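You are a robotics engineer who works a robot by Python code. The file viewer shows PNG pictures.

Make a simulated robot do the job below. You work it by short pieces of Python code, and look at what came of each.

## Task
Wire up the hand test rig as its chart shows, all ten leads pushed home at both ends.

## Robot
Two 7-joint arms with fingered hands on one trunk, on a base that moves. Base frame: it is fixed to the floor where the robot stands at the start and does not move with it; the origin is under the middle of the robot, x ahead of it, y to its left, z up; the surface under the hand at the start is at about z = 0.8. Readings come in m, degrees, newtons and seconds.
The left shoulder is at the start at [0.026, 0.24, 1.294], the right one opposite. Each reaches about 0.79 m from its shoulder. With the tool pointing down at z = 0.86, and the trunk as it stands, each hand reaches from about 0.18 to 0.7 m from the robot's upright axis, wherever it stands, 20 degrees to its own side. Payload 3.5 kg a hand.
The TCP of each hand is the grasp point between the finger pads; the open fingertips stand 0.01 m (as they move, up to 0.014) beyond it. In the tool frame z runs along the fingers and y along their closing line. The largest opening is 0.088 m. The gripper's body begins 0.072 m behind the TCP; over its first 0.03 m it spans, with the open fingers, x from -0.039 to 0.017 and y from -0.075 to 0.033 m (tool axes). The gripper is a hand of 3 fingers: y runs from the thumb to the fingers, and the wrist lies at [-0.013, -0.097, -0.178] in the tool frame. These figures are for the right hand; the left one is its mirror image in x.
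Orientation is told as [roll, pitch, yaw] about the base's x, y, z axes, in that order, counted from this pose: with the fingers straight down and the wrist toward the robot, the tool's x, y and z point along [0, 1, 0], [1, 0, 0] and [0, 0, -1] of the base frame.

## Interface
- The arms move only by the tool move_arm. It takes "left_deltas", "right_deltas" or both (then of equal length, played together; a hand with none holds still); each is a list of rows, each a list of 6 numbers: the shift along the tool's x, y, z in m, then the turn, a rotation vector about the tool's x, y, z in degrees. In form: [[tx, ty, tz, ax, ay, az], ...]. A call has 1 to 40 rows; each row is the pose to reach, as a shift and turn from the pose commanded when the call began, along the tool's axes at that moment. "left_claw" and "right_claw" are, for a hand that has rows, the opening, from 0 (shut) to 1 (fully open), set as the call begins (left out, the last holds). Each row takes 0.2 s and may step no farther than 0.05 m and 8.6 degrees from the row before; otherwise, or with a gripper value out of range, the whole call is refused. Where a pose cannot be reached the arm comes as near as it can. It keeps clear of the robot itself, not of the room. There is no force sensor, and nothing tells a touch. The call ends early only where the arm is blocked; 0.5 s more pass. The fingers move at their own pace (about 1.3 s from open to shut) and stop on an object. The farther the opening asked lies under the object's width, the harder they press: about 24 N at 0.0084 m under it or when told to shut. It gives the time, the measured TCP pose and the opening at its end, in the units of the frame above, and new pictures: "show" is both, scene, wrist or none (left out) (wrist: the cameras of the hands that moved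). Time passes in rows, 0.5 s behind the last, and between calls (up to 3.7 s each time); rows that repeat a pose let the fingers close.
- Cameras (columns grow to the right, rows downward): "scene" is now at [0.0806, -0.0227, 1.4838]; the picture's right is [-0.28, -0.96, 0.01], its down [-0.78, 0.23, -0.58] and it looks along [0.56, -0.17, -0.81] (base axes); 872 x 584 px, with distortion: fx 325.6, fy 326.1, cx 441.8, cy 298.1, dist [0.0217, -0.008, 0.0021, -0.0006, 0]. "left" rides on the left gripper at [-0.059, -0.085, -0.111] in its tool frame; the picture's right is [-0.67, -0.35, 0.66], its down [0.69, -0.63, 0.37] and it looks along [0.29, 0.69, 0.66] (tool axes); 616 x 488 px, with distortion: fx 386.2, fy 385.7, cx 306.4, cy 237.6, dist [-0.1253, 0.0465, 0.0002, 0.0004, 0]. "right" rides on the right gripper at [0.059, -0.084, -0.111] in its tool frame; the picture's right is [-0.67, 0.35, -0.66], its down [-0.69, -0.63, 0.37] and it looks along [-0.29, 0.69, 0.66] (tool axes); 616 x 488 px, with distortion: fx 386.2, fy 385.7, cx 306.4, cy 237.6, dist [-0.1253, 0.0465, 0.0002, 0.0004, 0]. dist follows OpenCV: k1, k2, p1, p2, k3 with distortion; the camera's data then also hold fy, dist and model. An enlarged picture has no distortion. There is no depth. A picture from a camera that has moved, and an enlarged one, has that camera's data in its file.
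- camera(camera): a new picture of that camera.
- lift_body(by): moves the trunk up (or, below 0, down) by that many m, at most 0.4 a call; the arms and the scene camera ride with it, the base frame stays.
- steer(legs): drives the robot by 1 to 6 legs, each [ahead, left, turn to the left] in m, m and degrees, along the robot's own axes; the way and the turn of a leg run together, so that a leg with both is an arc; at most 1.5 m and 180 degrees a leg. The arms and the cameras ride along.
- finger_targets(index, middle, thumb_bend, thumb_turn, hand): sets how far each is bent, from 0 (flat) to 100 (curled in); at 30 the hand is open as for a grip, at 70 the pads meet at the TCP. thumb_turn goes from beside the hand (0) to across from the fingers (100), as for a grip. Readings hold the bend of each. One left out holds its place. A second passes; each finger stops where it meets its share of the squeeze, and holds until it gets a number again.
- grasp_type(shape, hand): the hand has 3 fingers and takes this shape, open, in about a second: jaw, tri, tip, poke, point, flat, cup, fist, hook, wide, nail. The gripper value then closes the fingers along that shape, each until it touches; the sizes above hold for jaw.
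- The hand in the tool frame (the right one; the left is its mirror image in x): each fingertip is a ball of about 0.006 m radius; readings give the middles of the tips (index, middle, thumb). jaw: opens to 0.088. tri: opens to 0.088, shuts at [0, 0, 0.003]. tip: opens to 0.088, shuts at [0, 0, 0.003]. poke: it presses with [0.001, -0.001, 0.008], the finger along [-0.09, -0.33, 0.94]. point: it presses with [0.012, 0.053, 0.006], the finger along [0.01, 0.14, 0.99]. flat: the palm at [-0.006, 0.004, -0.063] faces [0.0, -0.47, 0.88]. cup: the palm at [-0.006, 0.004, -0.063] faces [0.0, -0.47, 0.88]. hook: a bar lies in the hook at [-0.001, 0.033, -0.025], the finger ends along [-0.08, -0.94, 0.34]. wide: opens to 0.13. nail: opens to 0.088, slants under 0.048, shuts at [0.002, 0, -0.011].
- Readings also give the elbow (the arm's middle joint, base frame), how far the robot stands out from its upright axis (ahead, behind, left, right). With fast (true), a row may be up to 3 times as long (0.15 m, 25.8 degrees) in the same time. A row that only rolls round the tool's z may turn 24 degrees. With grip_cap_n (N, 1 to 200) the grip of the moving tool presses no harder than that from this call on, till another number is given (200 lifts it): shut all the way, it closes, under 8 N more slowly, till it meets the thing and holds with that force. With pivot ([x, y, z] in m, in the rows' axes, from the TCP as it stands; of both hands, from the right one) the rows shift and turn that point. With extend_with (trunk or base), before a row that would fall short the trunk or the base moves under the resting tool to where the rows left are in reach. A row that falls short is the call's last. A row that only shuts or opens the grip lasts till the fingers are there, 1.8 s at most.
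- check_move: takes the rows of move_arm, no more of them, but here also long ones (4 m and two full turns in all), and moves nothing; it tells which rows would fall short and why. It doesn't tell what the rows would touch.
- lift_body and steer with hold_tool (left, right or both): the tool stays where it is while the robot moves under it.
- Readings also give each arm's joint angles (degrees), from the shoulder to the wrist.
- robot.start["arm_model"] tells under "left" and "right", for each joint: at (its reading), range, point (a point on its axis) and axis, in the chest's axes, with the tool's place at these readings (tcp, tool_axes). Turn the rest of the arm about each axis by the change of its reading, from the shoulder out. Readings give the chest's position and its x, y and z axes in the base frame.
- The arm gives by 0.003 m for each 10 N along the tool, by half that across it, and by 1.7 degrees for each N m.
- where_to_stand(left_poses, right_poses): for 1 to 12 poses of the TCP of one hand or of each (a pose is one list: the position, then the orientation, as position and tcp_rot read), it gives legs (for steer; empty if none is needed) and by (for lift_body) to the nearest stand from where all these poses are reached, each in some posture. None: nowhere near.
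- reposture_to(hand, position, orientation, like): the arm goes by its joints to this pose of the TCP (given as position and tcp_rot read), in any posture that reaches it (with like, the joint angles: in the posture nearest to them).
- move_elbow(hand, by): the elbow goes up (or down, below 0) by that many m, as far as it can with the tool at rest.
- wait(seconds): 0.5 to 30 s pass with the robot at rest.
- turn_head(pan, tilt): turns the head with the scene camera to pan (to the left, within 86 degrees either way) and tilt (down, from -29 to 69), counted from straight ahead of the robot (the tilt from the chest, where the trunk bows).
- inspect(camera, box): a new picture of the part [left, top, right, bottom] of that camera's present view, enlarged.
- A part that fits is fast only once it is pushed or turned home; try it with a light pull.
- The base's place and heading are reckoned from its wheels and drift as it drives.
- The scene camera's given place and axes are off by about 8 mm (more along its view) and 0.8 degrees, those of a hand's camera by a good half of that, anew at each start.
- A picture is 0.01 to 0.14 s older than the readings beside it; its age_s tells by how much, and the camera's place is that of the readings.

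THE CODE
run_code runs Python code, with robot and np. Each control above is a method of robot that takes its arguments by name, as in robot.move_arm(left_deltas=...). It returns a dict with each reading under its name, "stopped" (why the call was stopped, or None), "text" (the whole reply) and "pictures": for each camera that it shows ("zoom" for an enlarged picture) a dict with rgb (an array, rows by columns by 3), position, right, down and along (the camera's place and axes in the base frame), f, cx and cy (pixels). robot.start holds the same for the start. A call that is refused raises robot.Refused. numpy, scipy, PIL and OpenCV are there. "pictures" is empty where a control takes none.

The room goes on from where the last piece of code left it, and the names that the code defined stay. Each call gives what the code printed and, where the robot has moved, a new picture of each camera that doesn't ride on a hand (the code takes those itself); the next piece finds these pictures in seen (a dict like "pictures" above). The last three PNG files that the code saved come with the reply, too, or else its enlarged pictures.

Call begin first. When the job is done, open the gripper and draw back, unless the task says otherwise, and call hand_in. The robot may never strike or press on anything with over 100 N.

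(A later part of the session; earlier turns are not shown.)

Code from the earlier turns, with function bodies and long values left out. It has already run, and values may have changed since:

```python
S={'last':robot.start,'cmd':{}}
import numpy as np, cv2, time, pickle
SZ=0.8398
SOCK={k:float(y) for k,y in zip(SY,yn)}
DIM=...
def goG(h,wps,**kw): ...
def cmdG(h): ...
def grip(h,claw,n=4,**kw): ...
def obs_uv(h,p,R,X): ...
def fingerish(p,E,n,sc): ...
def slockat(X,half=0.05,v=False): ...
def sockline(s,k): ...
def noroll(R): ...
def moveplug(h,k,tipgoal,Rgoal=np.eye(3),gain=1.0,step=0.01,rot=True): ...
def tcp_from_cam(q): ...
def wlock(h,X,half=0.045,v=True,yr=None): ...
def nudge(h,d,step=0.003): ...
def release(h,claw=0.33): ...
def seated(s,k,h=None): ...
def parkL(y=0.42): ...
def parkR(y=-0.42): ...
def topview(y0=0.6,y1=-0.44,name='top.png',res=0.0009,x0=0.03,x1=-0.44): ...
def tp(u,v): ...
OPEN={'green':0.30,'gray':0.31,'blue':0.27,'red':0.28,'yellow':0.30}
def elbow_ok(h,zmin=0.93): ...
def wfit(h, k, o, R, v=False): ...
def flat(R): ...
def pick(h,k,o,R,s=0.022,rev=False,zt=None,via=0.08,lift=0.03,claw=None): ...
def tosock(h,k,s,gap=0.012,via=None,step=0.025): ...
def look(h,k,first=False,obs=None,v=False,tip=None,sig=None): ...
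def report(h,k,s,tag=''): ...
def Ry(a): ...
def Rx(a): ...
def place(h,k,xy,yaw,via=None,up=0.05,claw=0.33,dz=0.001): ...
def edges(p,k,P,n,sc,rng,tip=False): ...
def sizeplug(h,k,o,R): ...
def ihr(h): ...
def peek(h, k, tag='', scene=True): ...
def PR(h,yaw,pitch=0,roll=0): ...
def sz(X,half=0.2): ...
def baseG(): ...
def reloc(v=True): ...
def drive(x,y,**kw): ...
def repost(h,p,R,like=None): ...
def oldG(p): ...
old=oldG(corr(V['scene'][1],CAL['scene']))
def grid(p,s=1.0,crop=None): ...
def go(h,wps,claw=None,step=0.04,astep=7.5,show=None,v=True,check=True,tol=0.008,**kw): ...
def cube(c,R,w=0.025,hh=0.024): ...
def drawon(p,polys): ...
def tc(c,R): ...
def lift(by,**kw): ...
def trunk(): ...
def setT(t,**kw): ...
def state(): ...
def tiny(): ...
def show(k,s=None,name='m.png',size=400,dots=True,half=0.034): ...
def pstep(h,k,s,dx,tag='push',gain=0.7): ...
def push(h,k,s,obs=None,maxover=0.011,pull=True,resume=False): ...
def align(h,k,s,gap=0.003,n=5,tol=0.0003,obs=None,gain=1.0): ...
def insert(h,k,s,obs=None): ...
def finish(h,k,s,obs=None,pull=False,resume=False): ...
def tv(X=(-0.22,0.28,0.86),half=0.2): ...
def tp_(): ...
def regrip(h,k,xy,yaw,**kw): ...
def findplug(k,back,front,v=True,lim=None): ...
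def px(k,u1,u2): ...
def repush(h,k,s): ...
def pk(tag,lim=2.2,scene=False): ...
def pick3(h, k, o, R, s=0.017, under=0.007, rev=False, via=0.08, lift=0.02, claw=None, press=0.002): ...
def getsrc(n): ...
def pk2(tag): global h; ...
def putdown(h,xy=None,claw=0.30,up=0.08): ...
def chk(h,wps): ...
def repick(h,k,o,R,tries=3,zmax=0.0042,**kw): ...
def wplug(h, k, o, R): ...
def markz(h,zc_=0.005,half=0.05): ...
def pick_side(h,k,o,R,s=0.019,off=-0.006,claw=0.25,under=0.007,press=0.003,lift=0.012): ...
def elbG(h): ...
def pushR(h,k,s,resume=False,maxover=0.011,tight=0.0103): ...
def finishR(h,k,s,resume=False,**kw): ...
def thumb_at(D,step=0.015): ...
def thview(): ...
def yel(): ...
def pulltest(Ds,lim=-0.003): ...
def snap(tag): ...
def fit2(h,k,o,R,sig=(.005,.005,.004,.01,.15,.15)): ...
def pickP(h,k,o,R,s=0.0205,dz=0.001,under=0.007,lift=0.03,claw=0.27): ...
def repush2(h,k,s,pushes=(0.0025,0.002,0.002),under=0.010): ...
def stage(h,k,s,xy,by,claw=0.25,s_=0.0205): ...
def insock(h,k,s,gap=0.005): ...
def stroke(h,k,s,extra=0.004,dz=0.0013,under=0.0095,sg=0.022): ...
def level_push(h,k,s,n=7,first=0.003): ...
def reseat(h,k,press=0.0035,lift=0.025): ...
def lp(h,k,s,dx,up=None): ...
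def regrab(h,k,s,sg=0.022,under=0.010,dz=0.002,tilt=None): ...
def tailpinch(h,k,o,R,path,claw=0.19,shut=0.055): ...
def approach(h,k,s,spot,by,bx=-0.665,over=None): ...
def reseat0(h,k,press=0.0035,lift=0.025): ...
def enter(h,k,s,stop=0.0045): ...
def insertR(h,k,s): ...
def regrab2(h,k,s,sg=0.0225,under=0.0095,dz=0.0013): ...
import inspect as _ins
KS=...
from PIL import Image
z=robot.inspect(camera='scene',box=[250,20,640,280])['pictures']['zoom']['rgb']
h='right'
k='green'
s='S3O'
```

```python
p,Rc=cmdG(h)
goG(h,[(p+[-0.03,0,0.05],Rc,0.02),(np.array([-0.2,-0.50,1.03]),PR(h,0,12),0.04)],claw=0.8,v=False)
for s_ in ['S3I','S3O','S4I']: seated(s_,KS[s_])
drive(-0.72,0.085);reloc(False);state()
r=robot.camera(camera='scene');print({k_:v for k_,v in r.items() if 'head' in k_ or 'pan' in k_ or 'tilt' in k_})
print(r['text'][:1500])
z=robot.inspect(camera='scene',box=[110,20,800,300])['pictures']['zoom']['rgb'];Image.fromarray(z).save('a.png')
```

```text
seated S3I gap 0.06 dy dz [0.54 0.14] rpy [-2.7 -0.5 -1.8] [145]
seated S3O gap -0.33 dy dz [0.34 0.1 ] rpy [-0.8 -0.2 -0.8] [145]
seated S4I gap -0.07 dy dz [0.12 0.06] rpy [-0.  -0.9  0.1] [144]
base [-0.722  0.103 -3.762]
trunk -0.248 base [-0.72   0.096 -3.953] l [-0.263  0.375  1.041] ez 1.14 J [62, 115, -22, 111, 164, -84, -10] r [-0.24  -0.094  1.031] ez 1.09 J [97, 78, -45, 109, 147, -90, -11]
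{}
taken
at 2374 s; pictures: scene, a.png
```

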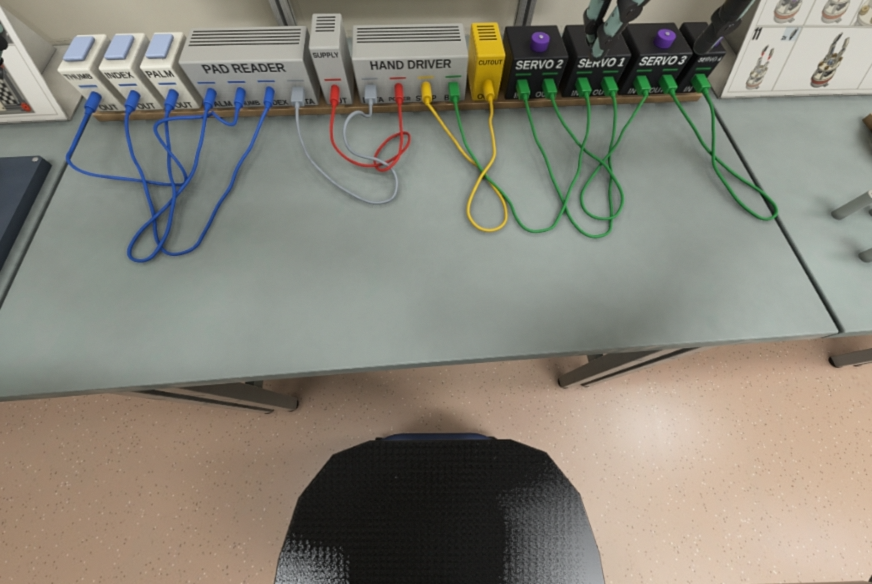

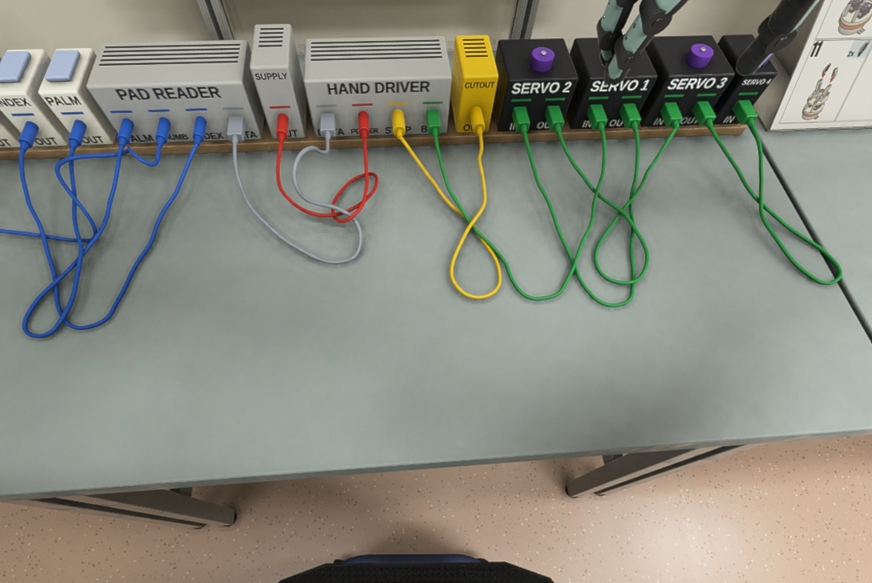

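```python
print({k_:v for k_,v in S['last'].items() if k_ not in('pictures','text')}.keys())
print(S['last'].get('text','')[:1800])
```

```text
dict_keys(['stopped', 'time_s', 'left_position', 'left_tcp_rot', 'left_gripper_width', 'left_shape', 'left_bend', 'left_fingertips', 'left_joint angles', 'left_elbow', 'right_position', 'right_tcp_rot', 'right_gripper_width', 'right_shape', 'right_bend', 'right_fingertips', 'right_joint angles', 'right_elbow', 'trunk travel left (down, up)', 'robot x, y, heading', 'stands out', 'chest position', 'chest axes', 'head pan, tilt'])
time_s: 2374.4
left_position: [0.5464, 0.2546, 1.0419]
left_tcp_rot: [-0.2, -0.2, -77.7]
left_gripper_width: 0.0262
left_shape: jaw
left_bend: [58.0, 59.0, 58.0, 100.0]
left_fingertips: [[-0.0051, 0.0192, 0.0037], [0.0095, 0.0184, 0.0026], [-0.0005, -0.0204, 0.002]]
left_joint angles: [62.3, 114.9, -22.5, 111.2, 164.2, -84.4, -9.7]
left_elbow: [0.3218, 0.5319, 1.1439]
right_position: [0.4698, -0.2081, 1.0323]
right_tcp_rot: [-12.1, 0.0, 77.2]
right_gripper_width: 0.0719
right_shape: jaw
right_bend: [38.0, 38.0, 37.0, 98.0]
right_fingertips: [[0.0053, 0.0407, 0.0038], [-0.0084, 0.0412, 0.0034], [0.0001, -0.042, 0.0029]]
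right_joint angles: [96.8, 77.9, -44.7, 108.9, 147.1, -90.0, -10.9]
right_elbow: [0.2095, -0.4549, 1.0926]
trunk travel left (down, up): [-0.117, 0.337]
robot x, y, heading: [0.0404, 0.0778, -16.1]
stands out: [0.524, 0.263, 0.588, 0.532]
chest position: [0.1027, 0.0601, 1.0281]
chest axes: [[0.9164, -0.2672, -0.2979], [0.2795, 0.9601, -0.0013], [0.2864, -0.0821, 0.9546]]
head pan, tilt: [0.1, 50.1]
at 2374 s; pictures: none, as the robot has not moved
```

```python
r=robot.turn_head(pan=0,tilt=0)
Image.fromarray(r['pictures']['scene']['rgb']).save('a.png')
z=robot.inspect(camera='scene',box=[250,150,620,420])['pictures']['zoom']['rgb'];Image.fromarray(z).save('b.png')
r=robot.turn_head(pan=0,tilt=50)
```

```text
at 2378 s; pictures: scene, a.png, b.png
```

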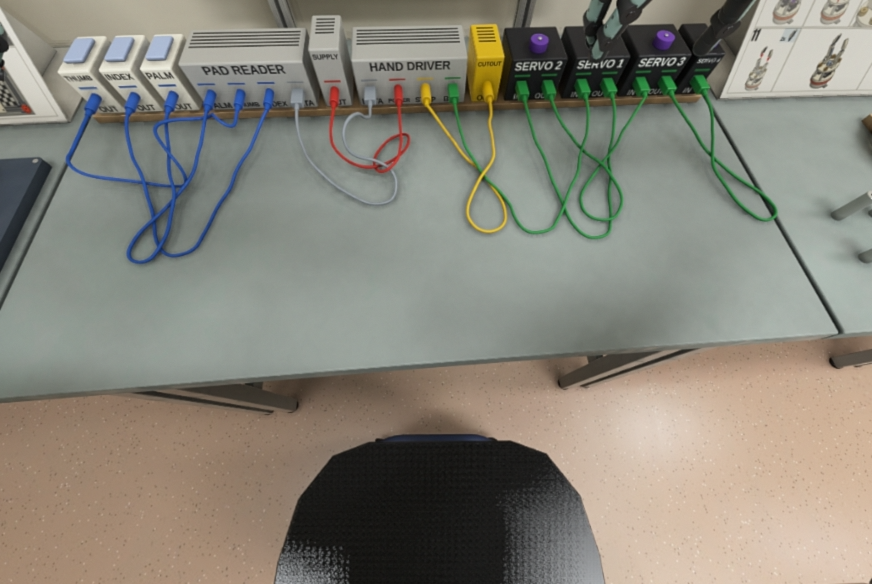

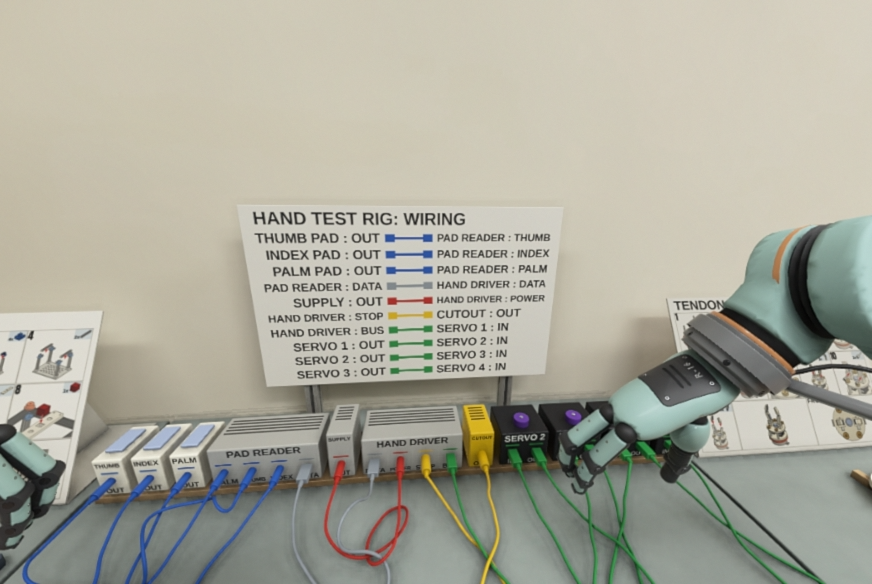

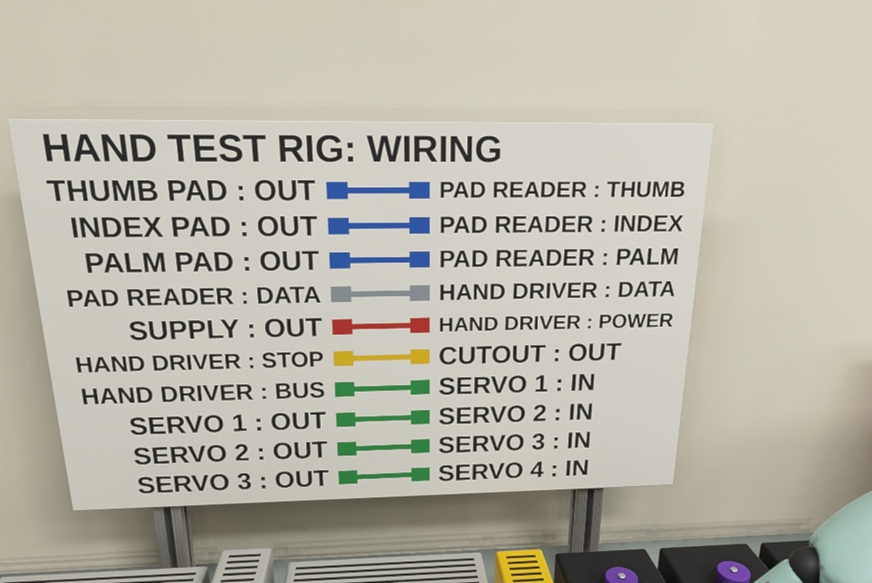

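```python
drive(-0.68,-0.228);reloc(False);state()
for s_ in ['S2I','S2O','S1I','S1O','S3I','S3O','S4I']: seated(s_,KS[s_])
seated('S3I','green');show('green','S3I',size=400)
```

```text
base [-0.68  -0.242 -4.053]
trunk -0.248 base [-0.681 -0.236 -4.249] l [-0.226  0.043  1.04 ] ez 1.15 J [62, 115, -22, 111, 164, -84, -10] r [-0.203 -0.427  1.032] ez 1.10 J [97, 78, -45, 109, 147, -90, -11]
seated S2I gap -0.21 dy dz [0.14 0.2 ] rpy [-1.7 -0.1 -0.5] [155]
seated S2O gap -0.13 dy dz [0.07 0.18] rpy [-0.5 -0.4 -0. ] [151]
seated S1I gap -0.32 dy dz [0.08 0.08] rpy [-0.4 -0.5 -0.1] [148]
seated S1O gap -0.37 dy dz [0.05 0.07] rpy [-0.5 -0.3 -0. ] [145]
seated S3I gap -0.03 dy dz [0.53 0.04] rpy [-1.2 -0.4 -1.5] [143]
seated S3O gap -0.35 dy dz [0.36 0.07] rpy [ 1.2 -0.3 -0.4] [145]
seated S4I gap 0.10 dy dz [0.06 0.15] rpy [ 0.4 -0.9  0.1] [148]
seated S3I gap -0.04 dy dz [0.53 0.04] rpy [-1.2 -0.4 -1.5] [143]
at 2380 s; pictures: scene, m.png
```

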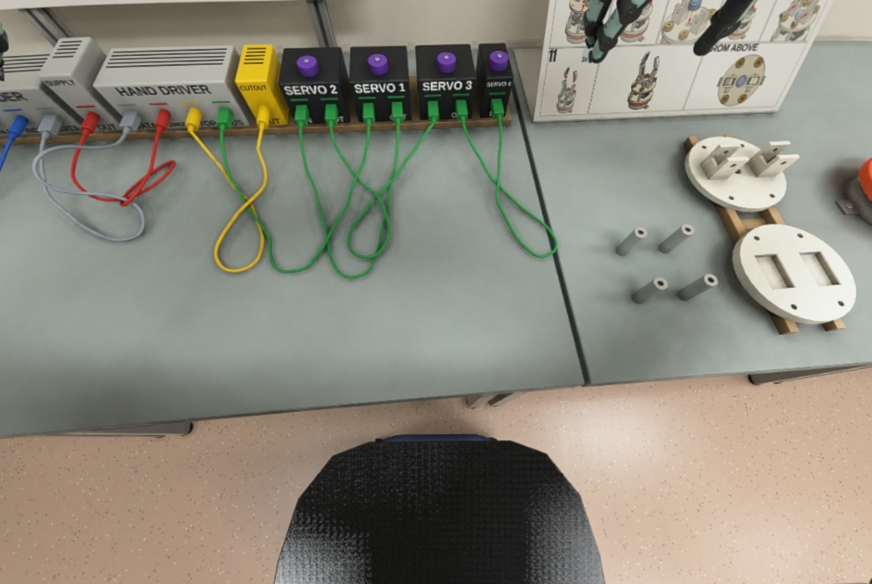

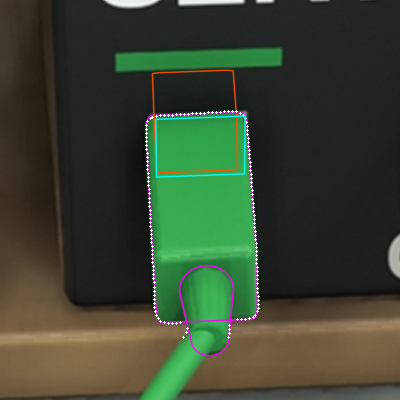

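```python
h='right';k='green';s='S3I';print(OPEN,DIM[k])
goG(h,[(np.array([-0.10,-0.30,0.98]),PR(h,0,6),0.04)],claw=OPEN[k]-0.02,v=False)
_o=OPEN[k];OPEN[k]=_o-0.015
try: repush2(h,k,s)
finally: OPEN[k]=_o
p,Rc=cmdG(h);goG(h,[(p+[-0.03,0,0.06],Rc,0.02)],v=False)
for s_ in ['S1O','S3O','S4I','S3I']: seated(s_,KS[s_])
show(k,s,size=350)
```

```text
{'green': 0.3, 'gray': 0.31, 'blue': 0.27, 'red': 0.28, 'yellow': 0.3} [0.0297, 0.0148, 0.0114, 0.012, 0.012, 0.008]
S3I ['0.53', '0.45 ih19.7', '0.40 ih18.8', '0.26 ih17.4']
seated S1O gap -0.34 dy dz [0.05 0.08] rpy [-0.6 -0.4 -0.1] [146]
seated S3O gap -0.34 dy dz [0.34 0.06] rpy [ 1.2 -0.2 -0.5] [145]
seated S4I gap 0.08 dy dz [0.05 0.14] rpy [ 0.2 -0.9  0.1] [148]
seated S3I gap -0.45 dy dz [0.06 0.06] rpy [-1.6 -0.1  0.1] [142]
at 2394 s; pictures: scene, m.png
```

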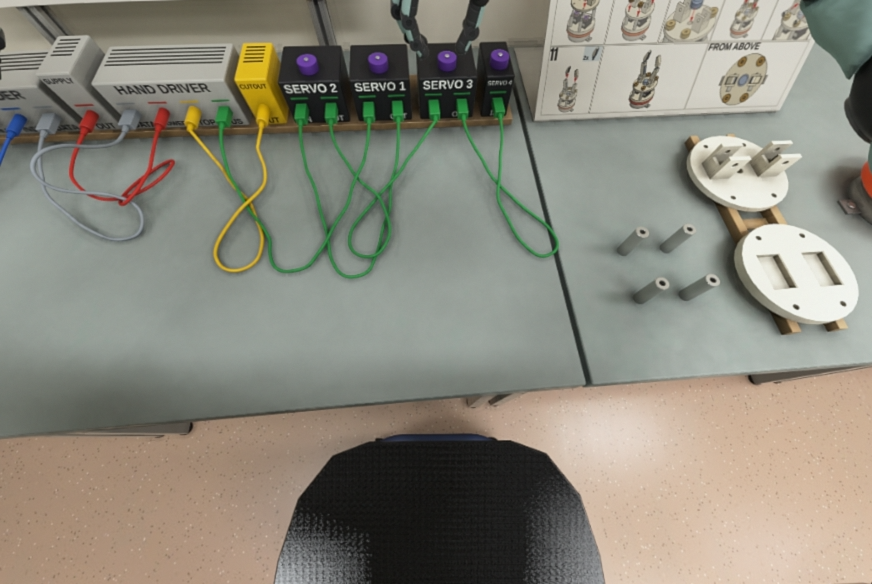

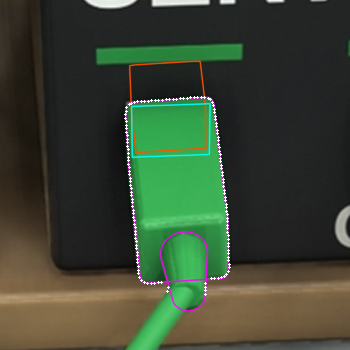

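```python
goG('right',[(np.array([-0.22,-0.42,1.03]),PR('right',0,12),0.04)],v=False)
drive(-0.68,-0.425);reloc(False);state()
h='left';k='green';s='S4I'
goG(h,[(np.array([-0.10,-0.345,0.98]),PR(h,0,6),0.04)],claw=OPEN[k]-0.02,v=False);state()
seated(s,k);show(k,s,size=300)
```

```text
base [-0.681 -0.425 -4.249]
trunk -0.247 base [-0.682 -0.421 -4.29 ] l [-0.224 -0.147  1.041] ez 1.15 J [62, 115, -23, 111, 164, -84, -10] r [-0.225 -0.61   1.029] ez 1.09 J [95, 79, -43, 114, 147, -88, -9]
trunk -0.247 base [-0.682 -0.421 -4.29 ] l [-0.102 -0.343  0.981] ez 1.03 J [89, 57, -37, 91, 134, -102, -1] r [-0.224 -0.61   1.029] ez 1.09 J [95, 79, -43, 114, 147, -88, -9]
seated S4I gap 0.00 dy dz [0.2  0.11] rpy [-1.2 -1.  -0. ] [148]
at 2400 s; pictures: scene, m.png
```

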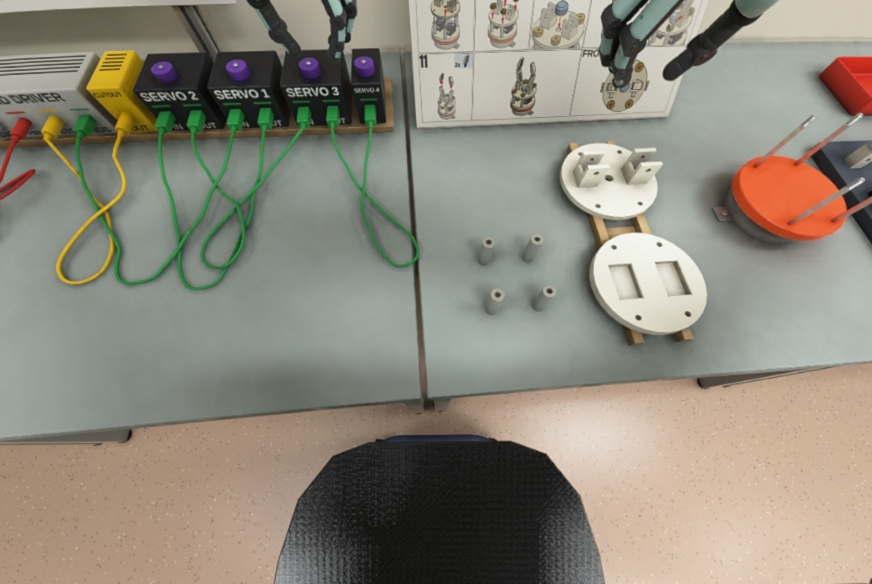

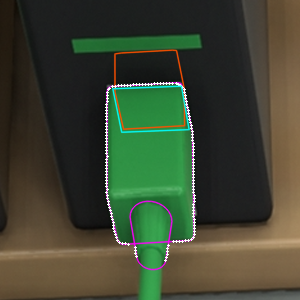

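```python
_o=OPEN[k];OPEN[k]=_o-0.01
try: repush2(h,k,s)
finally: OPEN[k]=_o
p,Rc=cmdG(h);goG(h,[(p+[-0.03,0,0.06],Rc,0.02)],v=False)
for s_ in ['S1O','S3I','S3O','S4I']: seated(s_,KS[s_])
show(k,s,size=350);state()
```

```text
S4I ['0.60', '0.03 ih19.5', '-0.15 ih19.1', '0.19 ih17.8']
seated S1O gap -0.07 dy dz [0.08 0.28] rpy [-0.5 -0.2 -0.4] [161]
seated S3I gap -0.17 dy dz [0.21 0.26] rpy [-2.5 -0.2 -0.3] [153]
seated S3O gap -0.10 dy dz [0.51 0.25] rpy [-0.5 -0.2 -0.6] [148]
seated S4I gap -0.47 dy dz [0.34 0.08] rpy [-0.1 -0.3 -0.2] [147]
trunk -0.247 base [-0.682 -0.421 -4.29 ] l [-0.096 -0.373  0.973] ez 1.02 J [91, 52, -39, 88, 132, -101, -1] r [-0.225 -0.61   1.029] ez 1.10 J [95, 79, -43, 114, 147, -88, -9]
at 2413 s; pictures: scene, m.png
```

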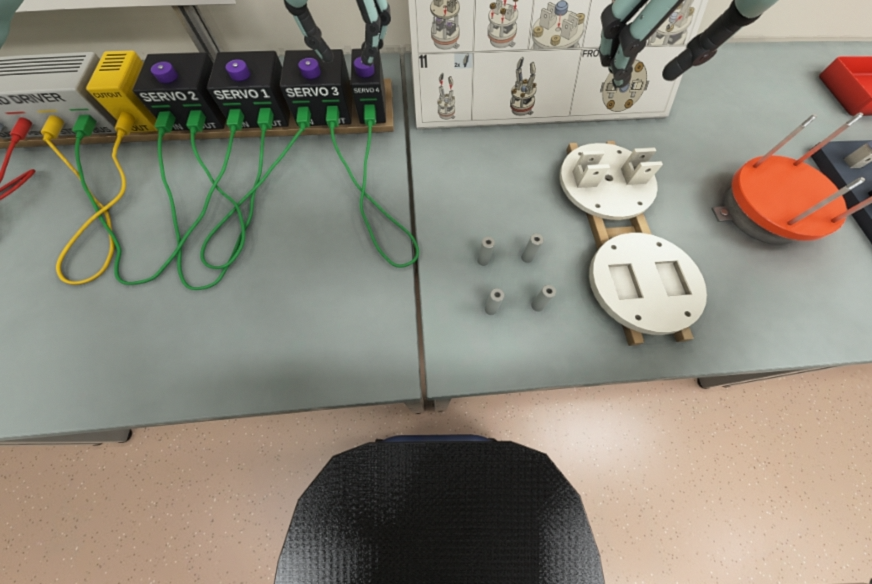

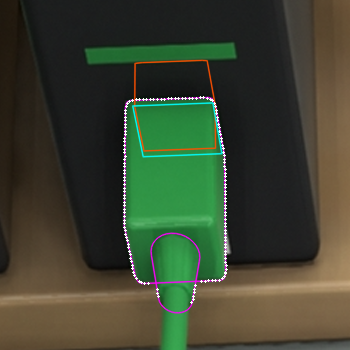

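```python
goG('left',[(np.array([-0.22,-0.17,1.04]),PR('left',20,6),0.04)],v=False)
drive(-0.675,0.26);reloc(False);state()
for s_ in ['R_INDEX','R_DATA','SUP','D_DATA','D_POW']: seated(s_,KS[s_])
h='right';k='gray';s='R_DATA'
goG(h,[(np.array([-0.08,0.2565,0.99]),PR(h,0,4),0.04),(np.array([-0.035,0.2765,0.915]),PR(h,0,0),0.02)],claw=0.6,v=False);state()
X=np.array([-0.005,SOCK[s],SZ]);pw=wlock(h,X,v=False);print(pw.keys())
Image.fromarray(pw['rgb']).save('a.png')
Image.fromarray(robot.camera(camera='right')['pictures']['right']['rgb']).save('b.png')
```

```text
base [-0.679  0.281 -3.69 ]
trunk -0.247 base [-0.696  0.279 -4.609] l [-0.23   0.53   1.039] ez 1.13 J [61, 108, -15, 115, 155, -85, -6] r [-0.238  0.091  1.028] ez 1.09 J [95, 79, -43, 114, 147, -88, -9]
seated R_INDEX gap -1.28 dy dz [0.3  0.03] rpy [-0.   0.3 -1. ] [9]
seated R_DATA gap 4.63 dy dz [ 0.12 -0.06] rpy [ 0.  -0.1 -0.1] [31]
seated SUP gap -1.41 dy dz [ 0.37 -0.02] rpy [ 0.  -0.  -1.5] [7]
seated D_DATA gap 1.42 dy dz [-0.2   0.03] rpy [-0.   0.3  1.1] [4]
seated D_POW gap -0.93 dy dz [ 0.14 -0.02] rpy [ 0.  -0.  -0.1] [2]
trunk -0.247 base [-0.696  0.278 -4.609] l [-0.23   0.529  1.039] ez 1.12 J [61, 108, -15, 115, 155, -84, -5] r [-0.037  0.278  0.915] ez 1.05 J [109, 17, -54, 28, 136, -98, -31]
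dict_keys(['position', 'right', 'down', 'along', 'f', 'cx', 'cy', 'age_s', 'rgb', 'cam', 'tcp', 'nlock', 'd'])
at 2423 s; pictures: scene, a.png, b.png
```

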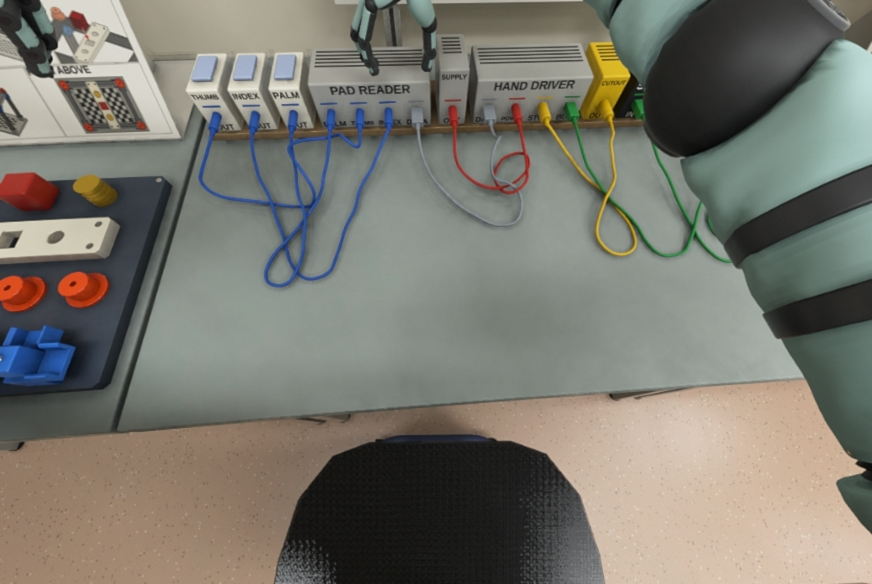

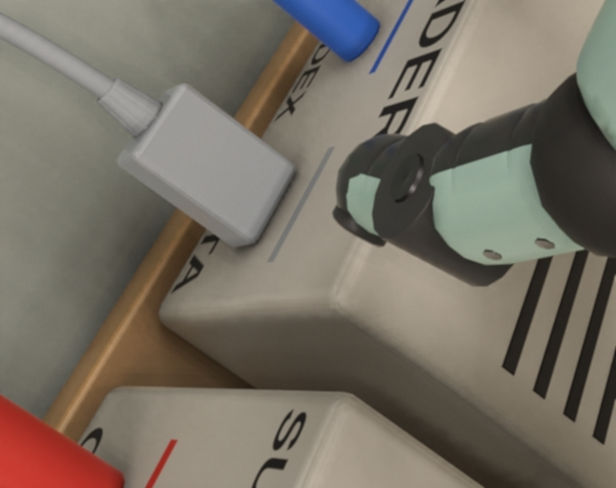

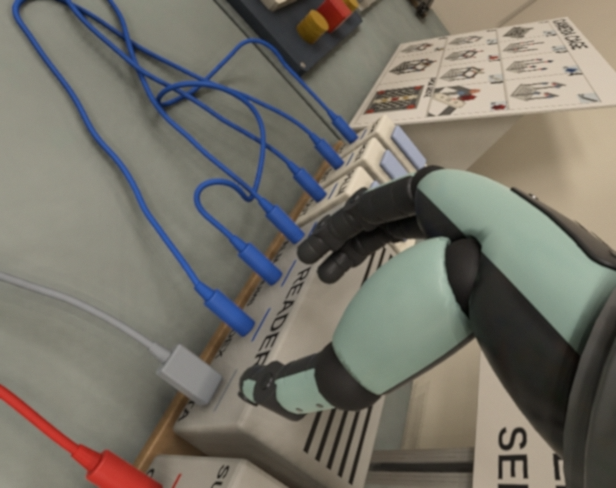

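```python
p,Rc=cmdG(h);goG(h,[(p+[-0.02,0,0.03],Rc,0.01),(p+[-0.12,-0.05,0.09],PR(h,0,8),0.03)],v=False)
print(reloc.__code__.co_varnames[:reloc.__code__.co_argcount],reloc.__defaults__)
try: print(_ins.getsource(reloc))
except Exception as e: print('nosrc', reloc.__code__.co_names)
for i in range(3): reloc(True);state()
tiny()
```

```text
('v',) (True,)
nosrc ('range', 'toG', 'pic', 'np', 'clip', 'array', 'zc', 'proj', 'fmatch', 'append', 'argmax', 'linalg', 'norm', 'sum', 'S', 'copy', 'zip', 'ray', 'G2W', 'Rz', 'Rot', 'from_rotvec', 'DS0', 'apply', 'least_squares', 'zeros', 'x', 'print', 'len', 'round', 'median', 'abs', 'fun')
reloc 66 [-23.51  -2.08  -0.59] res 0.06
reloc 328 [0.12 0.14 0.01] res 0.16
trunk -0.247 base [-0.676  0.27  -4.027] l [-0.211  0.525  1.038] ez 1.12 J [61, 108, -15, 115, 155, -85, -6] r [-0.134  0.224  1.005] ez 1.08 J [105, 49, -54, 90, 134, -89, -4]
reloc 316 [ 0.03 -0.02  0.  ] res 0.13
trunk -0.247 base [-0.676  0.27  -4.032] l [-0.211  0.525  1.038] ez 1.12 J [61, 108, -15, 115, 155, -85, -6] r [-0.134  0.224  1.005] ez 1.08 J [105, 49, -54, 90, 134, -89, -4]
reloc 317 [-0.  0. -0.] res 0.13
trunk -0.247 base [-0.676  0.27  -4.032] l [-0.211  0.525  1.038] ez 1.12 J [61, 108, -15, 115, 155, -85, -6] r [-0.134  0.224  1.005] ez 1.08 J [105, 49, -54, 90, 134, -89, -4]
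at 2426 s; pictures: scene
```

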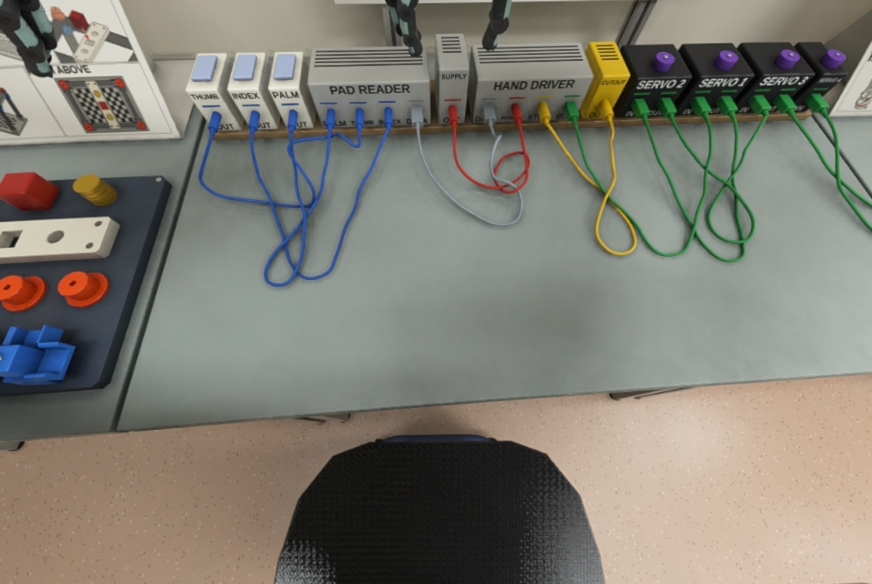

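```python
for s_ in ['R_INDEX','R_DATA','SUP','D_DATA','D_POW']: seated(s_,KS[s_])
ims=[]
for s in ['R_DATA','D_DATA']:
    goG(h,[(np.array([-0.075,SOCK[s]+0.03,0.95]),PR(h,0,2),0.03),(np.array([-0.04,SOCK[s]+0.035,0.90]),PR(h,0,0),0.02)],claw=0.35,v=False)
    o,R=insock(h,'gray',s,0.0)
    show('gray',s,name=s+'.png',size=440,dots=False)
    p,Rc=cmdG(h);goG(h,[(p+[-0.035,0,0.05],Rc,0.02)],v=False)
```

```text
seated R_INDEX gap -0.99 dy dz [-0.21  0.02] rpy [ 0.  -1.2 -0.3] [125]
seated R_DATA gap 0.21 dy dz [-0.09  0.08] rpy [1.6 0.4 0.7] [146]
seated SUP gap -0.80 dy dz [-0.21  0.2 ] rpy [ 0.  -0.7 -0.4] [127]
seated D_DATA gap -0.14 dy dz [-0.34 -0.03] rpy [-1.   2.7 -1.1] [109]
seated D_POW gap -0.70 dy dz [-0.18  0.24] rpy [-0.  -0.8  0.7] [134]
in | tip 9.0 -0.2 0.3 | gap 0.53 | rpy 0.9 0.5 0.5 | ih 17.8 -0.9 3.0 | n 152 144 lk 63 med 0.32
tcp [-38.8  34.4  58.6]
in | tip 9.2 -0.3 0.0 | gap 0.33 | rpy -0.8 2.1 -0.8 | ih 17.8 -0.9 3.0 | n 154 107 lk 34 med 0.31
tcp [-40.1  32.2  59.5]
at 2432 s; pictures: scene, R_DATA.png, D_DATA.png
```

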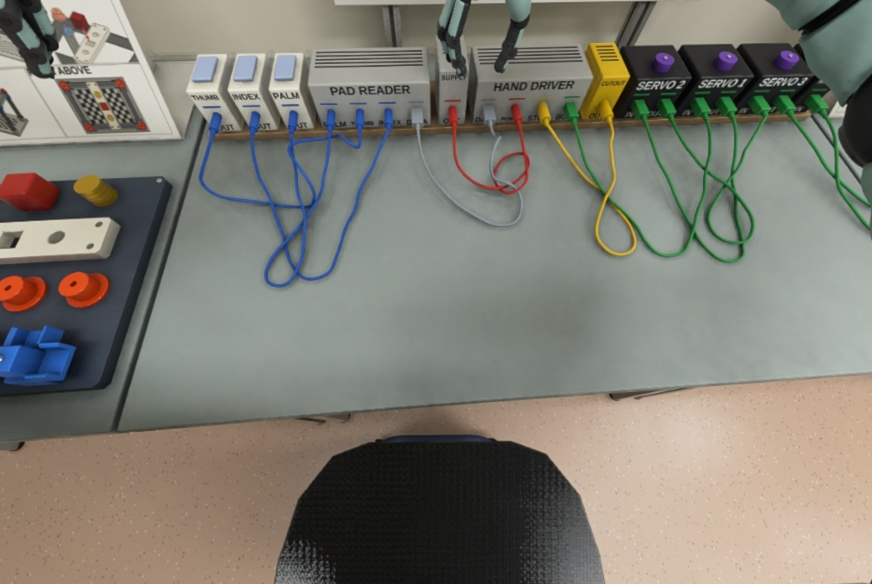

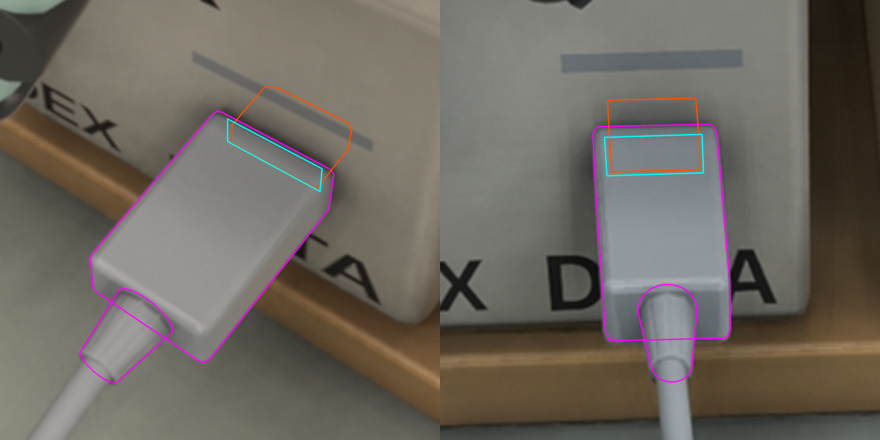

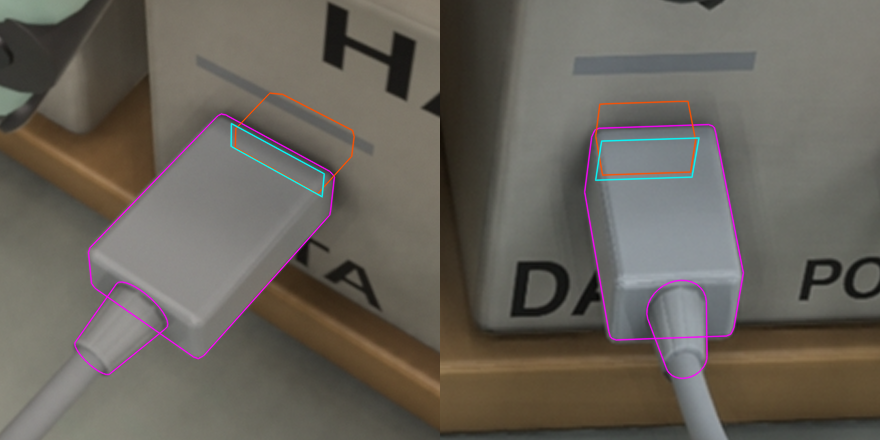

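```python
goG('right',[(np.array([-0.22,0.04,1.03]),PR('right',0,12),0.04)],claw=1.0,v=False)
grip('left',1.0,n=6)
drive(-0.69,0.085);reloc(False);reloc(False)
print('--- last measure')
for s_ in SOCK:
    try: seated(s_,KS[s_])
    except Exception as e: print(s_,'err',e)
drive(-0.78,0.085)
r=robot.lift_body(by=0.2);print(r['stopped'],r['left_position'],r['right_position'],r['left_gripper_width'],r['right_gripper_width'])
r=robot.turn_head(pan=0,tilt=45)
Image.fromarray(r['pictures']['scene']['rgb']).save('a.png')
o_=old['rgb'] if isinstance(old,dict) else None
if o_ is not None: Image.fromarray(o_).save('b.png')
```

```text
base [-0.685  0.077 -3.532]
--- last measure
seated T_OUT gap -0.70 dy dz [-0.19  0.15] rpy [ 0.  -0.3 -0.7] [197]
seated I_OUT gap -0.76 dy dz [-0.16  0.09] rpy [ 0.  -0.7 -1. ] [183]
seated P_OUT gap -0.94 dy dz [-0.04  0.02] rpy [ 0.  -0.6 -1. ] [169]
seated R_PALM gap -0.88 dy dz [-0.05  0.15] rpy [ 0.  -0.1 -0.8] [154]
seated R_THUMB gap -1.04 dy dz [-0.01 -0.03] rpy [ 0.  -0.8 -0.7] [148]
seated R_INDEX gap -0.89 dy dz [-0.02  0.07] rpy [ 0.  -1.  -0.8] [142]
seated R_DATA gap 0.13 dy dz [-0.17  0.04] rpy [0.5 0.3 0.4] [159]
seated SUP gap -0.82 dy dz [-0.07  0.18] rpy [ 0.  -0.5 -1. ] [134]
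seated D_DATA gap -0.12 dy dz [-0.12  0.08] rpy [-1.4  2.5 -1. ] [144]
seated D_POW gap -0.90 dy dz [-0.06  0.15] rpy [-0.  -0.7  0.2] [128]
seated D_STOP gap -0.47 dy dz [-0.03  0.18] rpy [ 0.  -0.8 -0.1] [134]
seated D_BUS gap -0.16 dy dz [-0.24  0.07] rpy [ 0.2 -0.2  0.1] [144]
seated CUT gap -0.56 dy dz [-0.01  0.01] rpy [0.  0.2 0.2] [19]
seated S2I gap -0.20 dy dz [-0.11  0.21] rpy [ 0.3 -0.1  0.4] [148]
seated S2O gap -0.03 dy dz [-0.14  0.24] rpy [ 0.7 -0.4  0.4] [153]
seated S1I gap -0.04 dy dz [-0.15  0.26] rpy [ 0.1 -0.3  0.2] [158]
seated S1O gap -0.06 dy dz [-0.2   0.24] rpy [-0.3 -0.2  0.2] [165]
seated S3I gap -0.27 dy dz [-0.23  0.14] rpy [-2.  -0.   0.4] [172]
seated S3O gap -0.20 dy dz [-0.03  0.09] rpy [-1.   0.3 -0.3] [183]
seated S4I gap -0.14 dy dz [-0.18  0.12] rpy [-0.9  0.6 -0.3] [194]
base [-0.784  0.089 -3.813]
None [0.4779, 0.246, 1.2382] [0.374, -0.2266, 1.2294] 0.0874 0.0815
at 2572 s; pictures: scene, a.png, b.png
```

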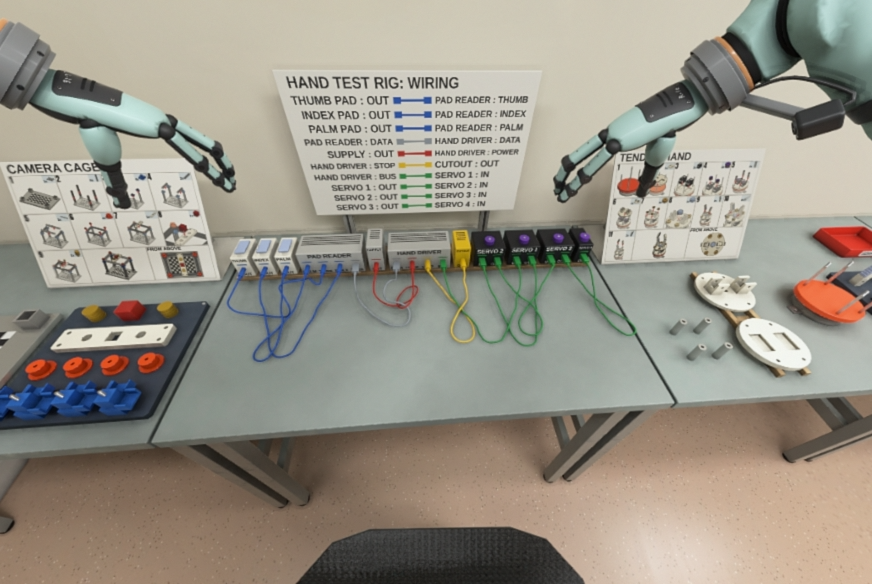

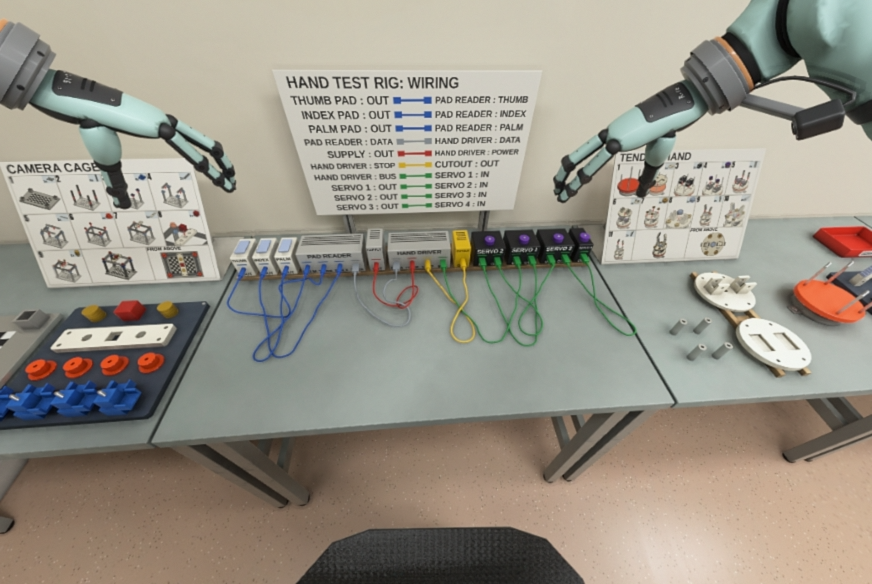

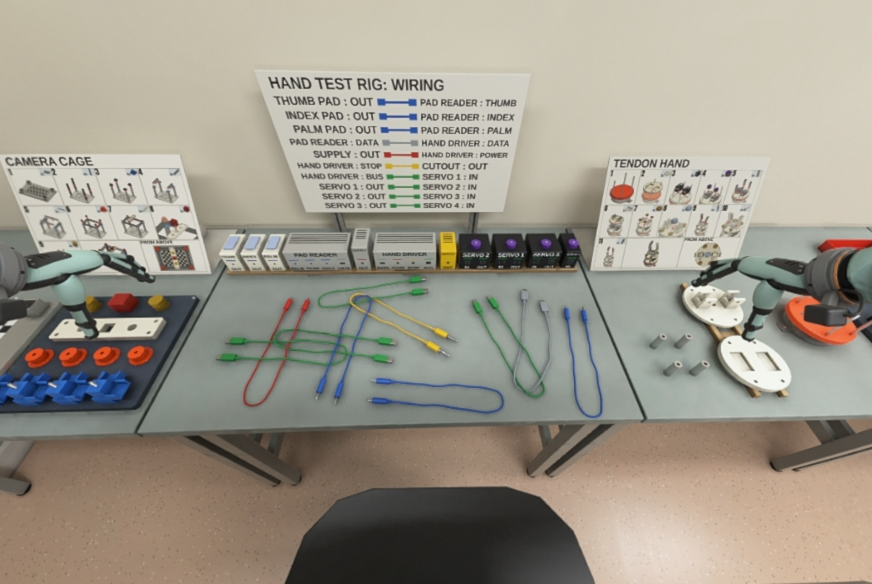

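Request:
hand_in()

```text
Handed in.
```

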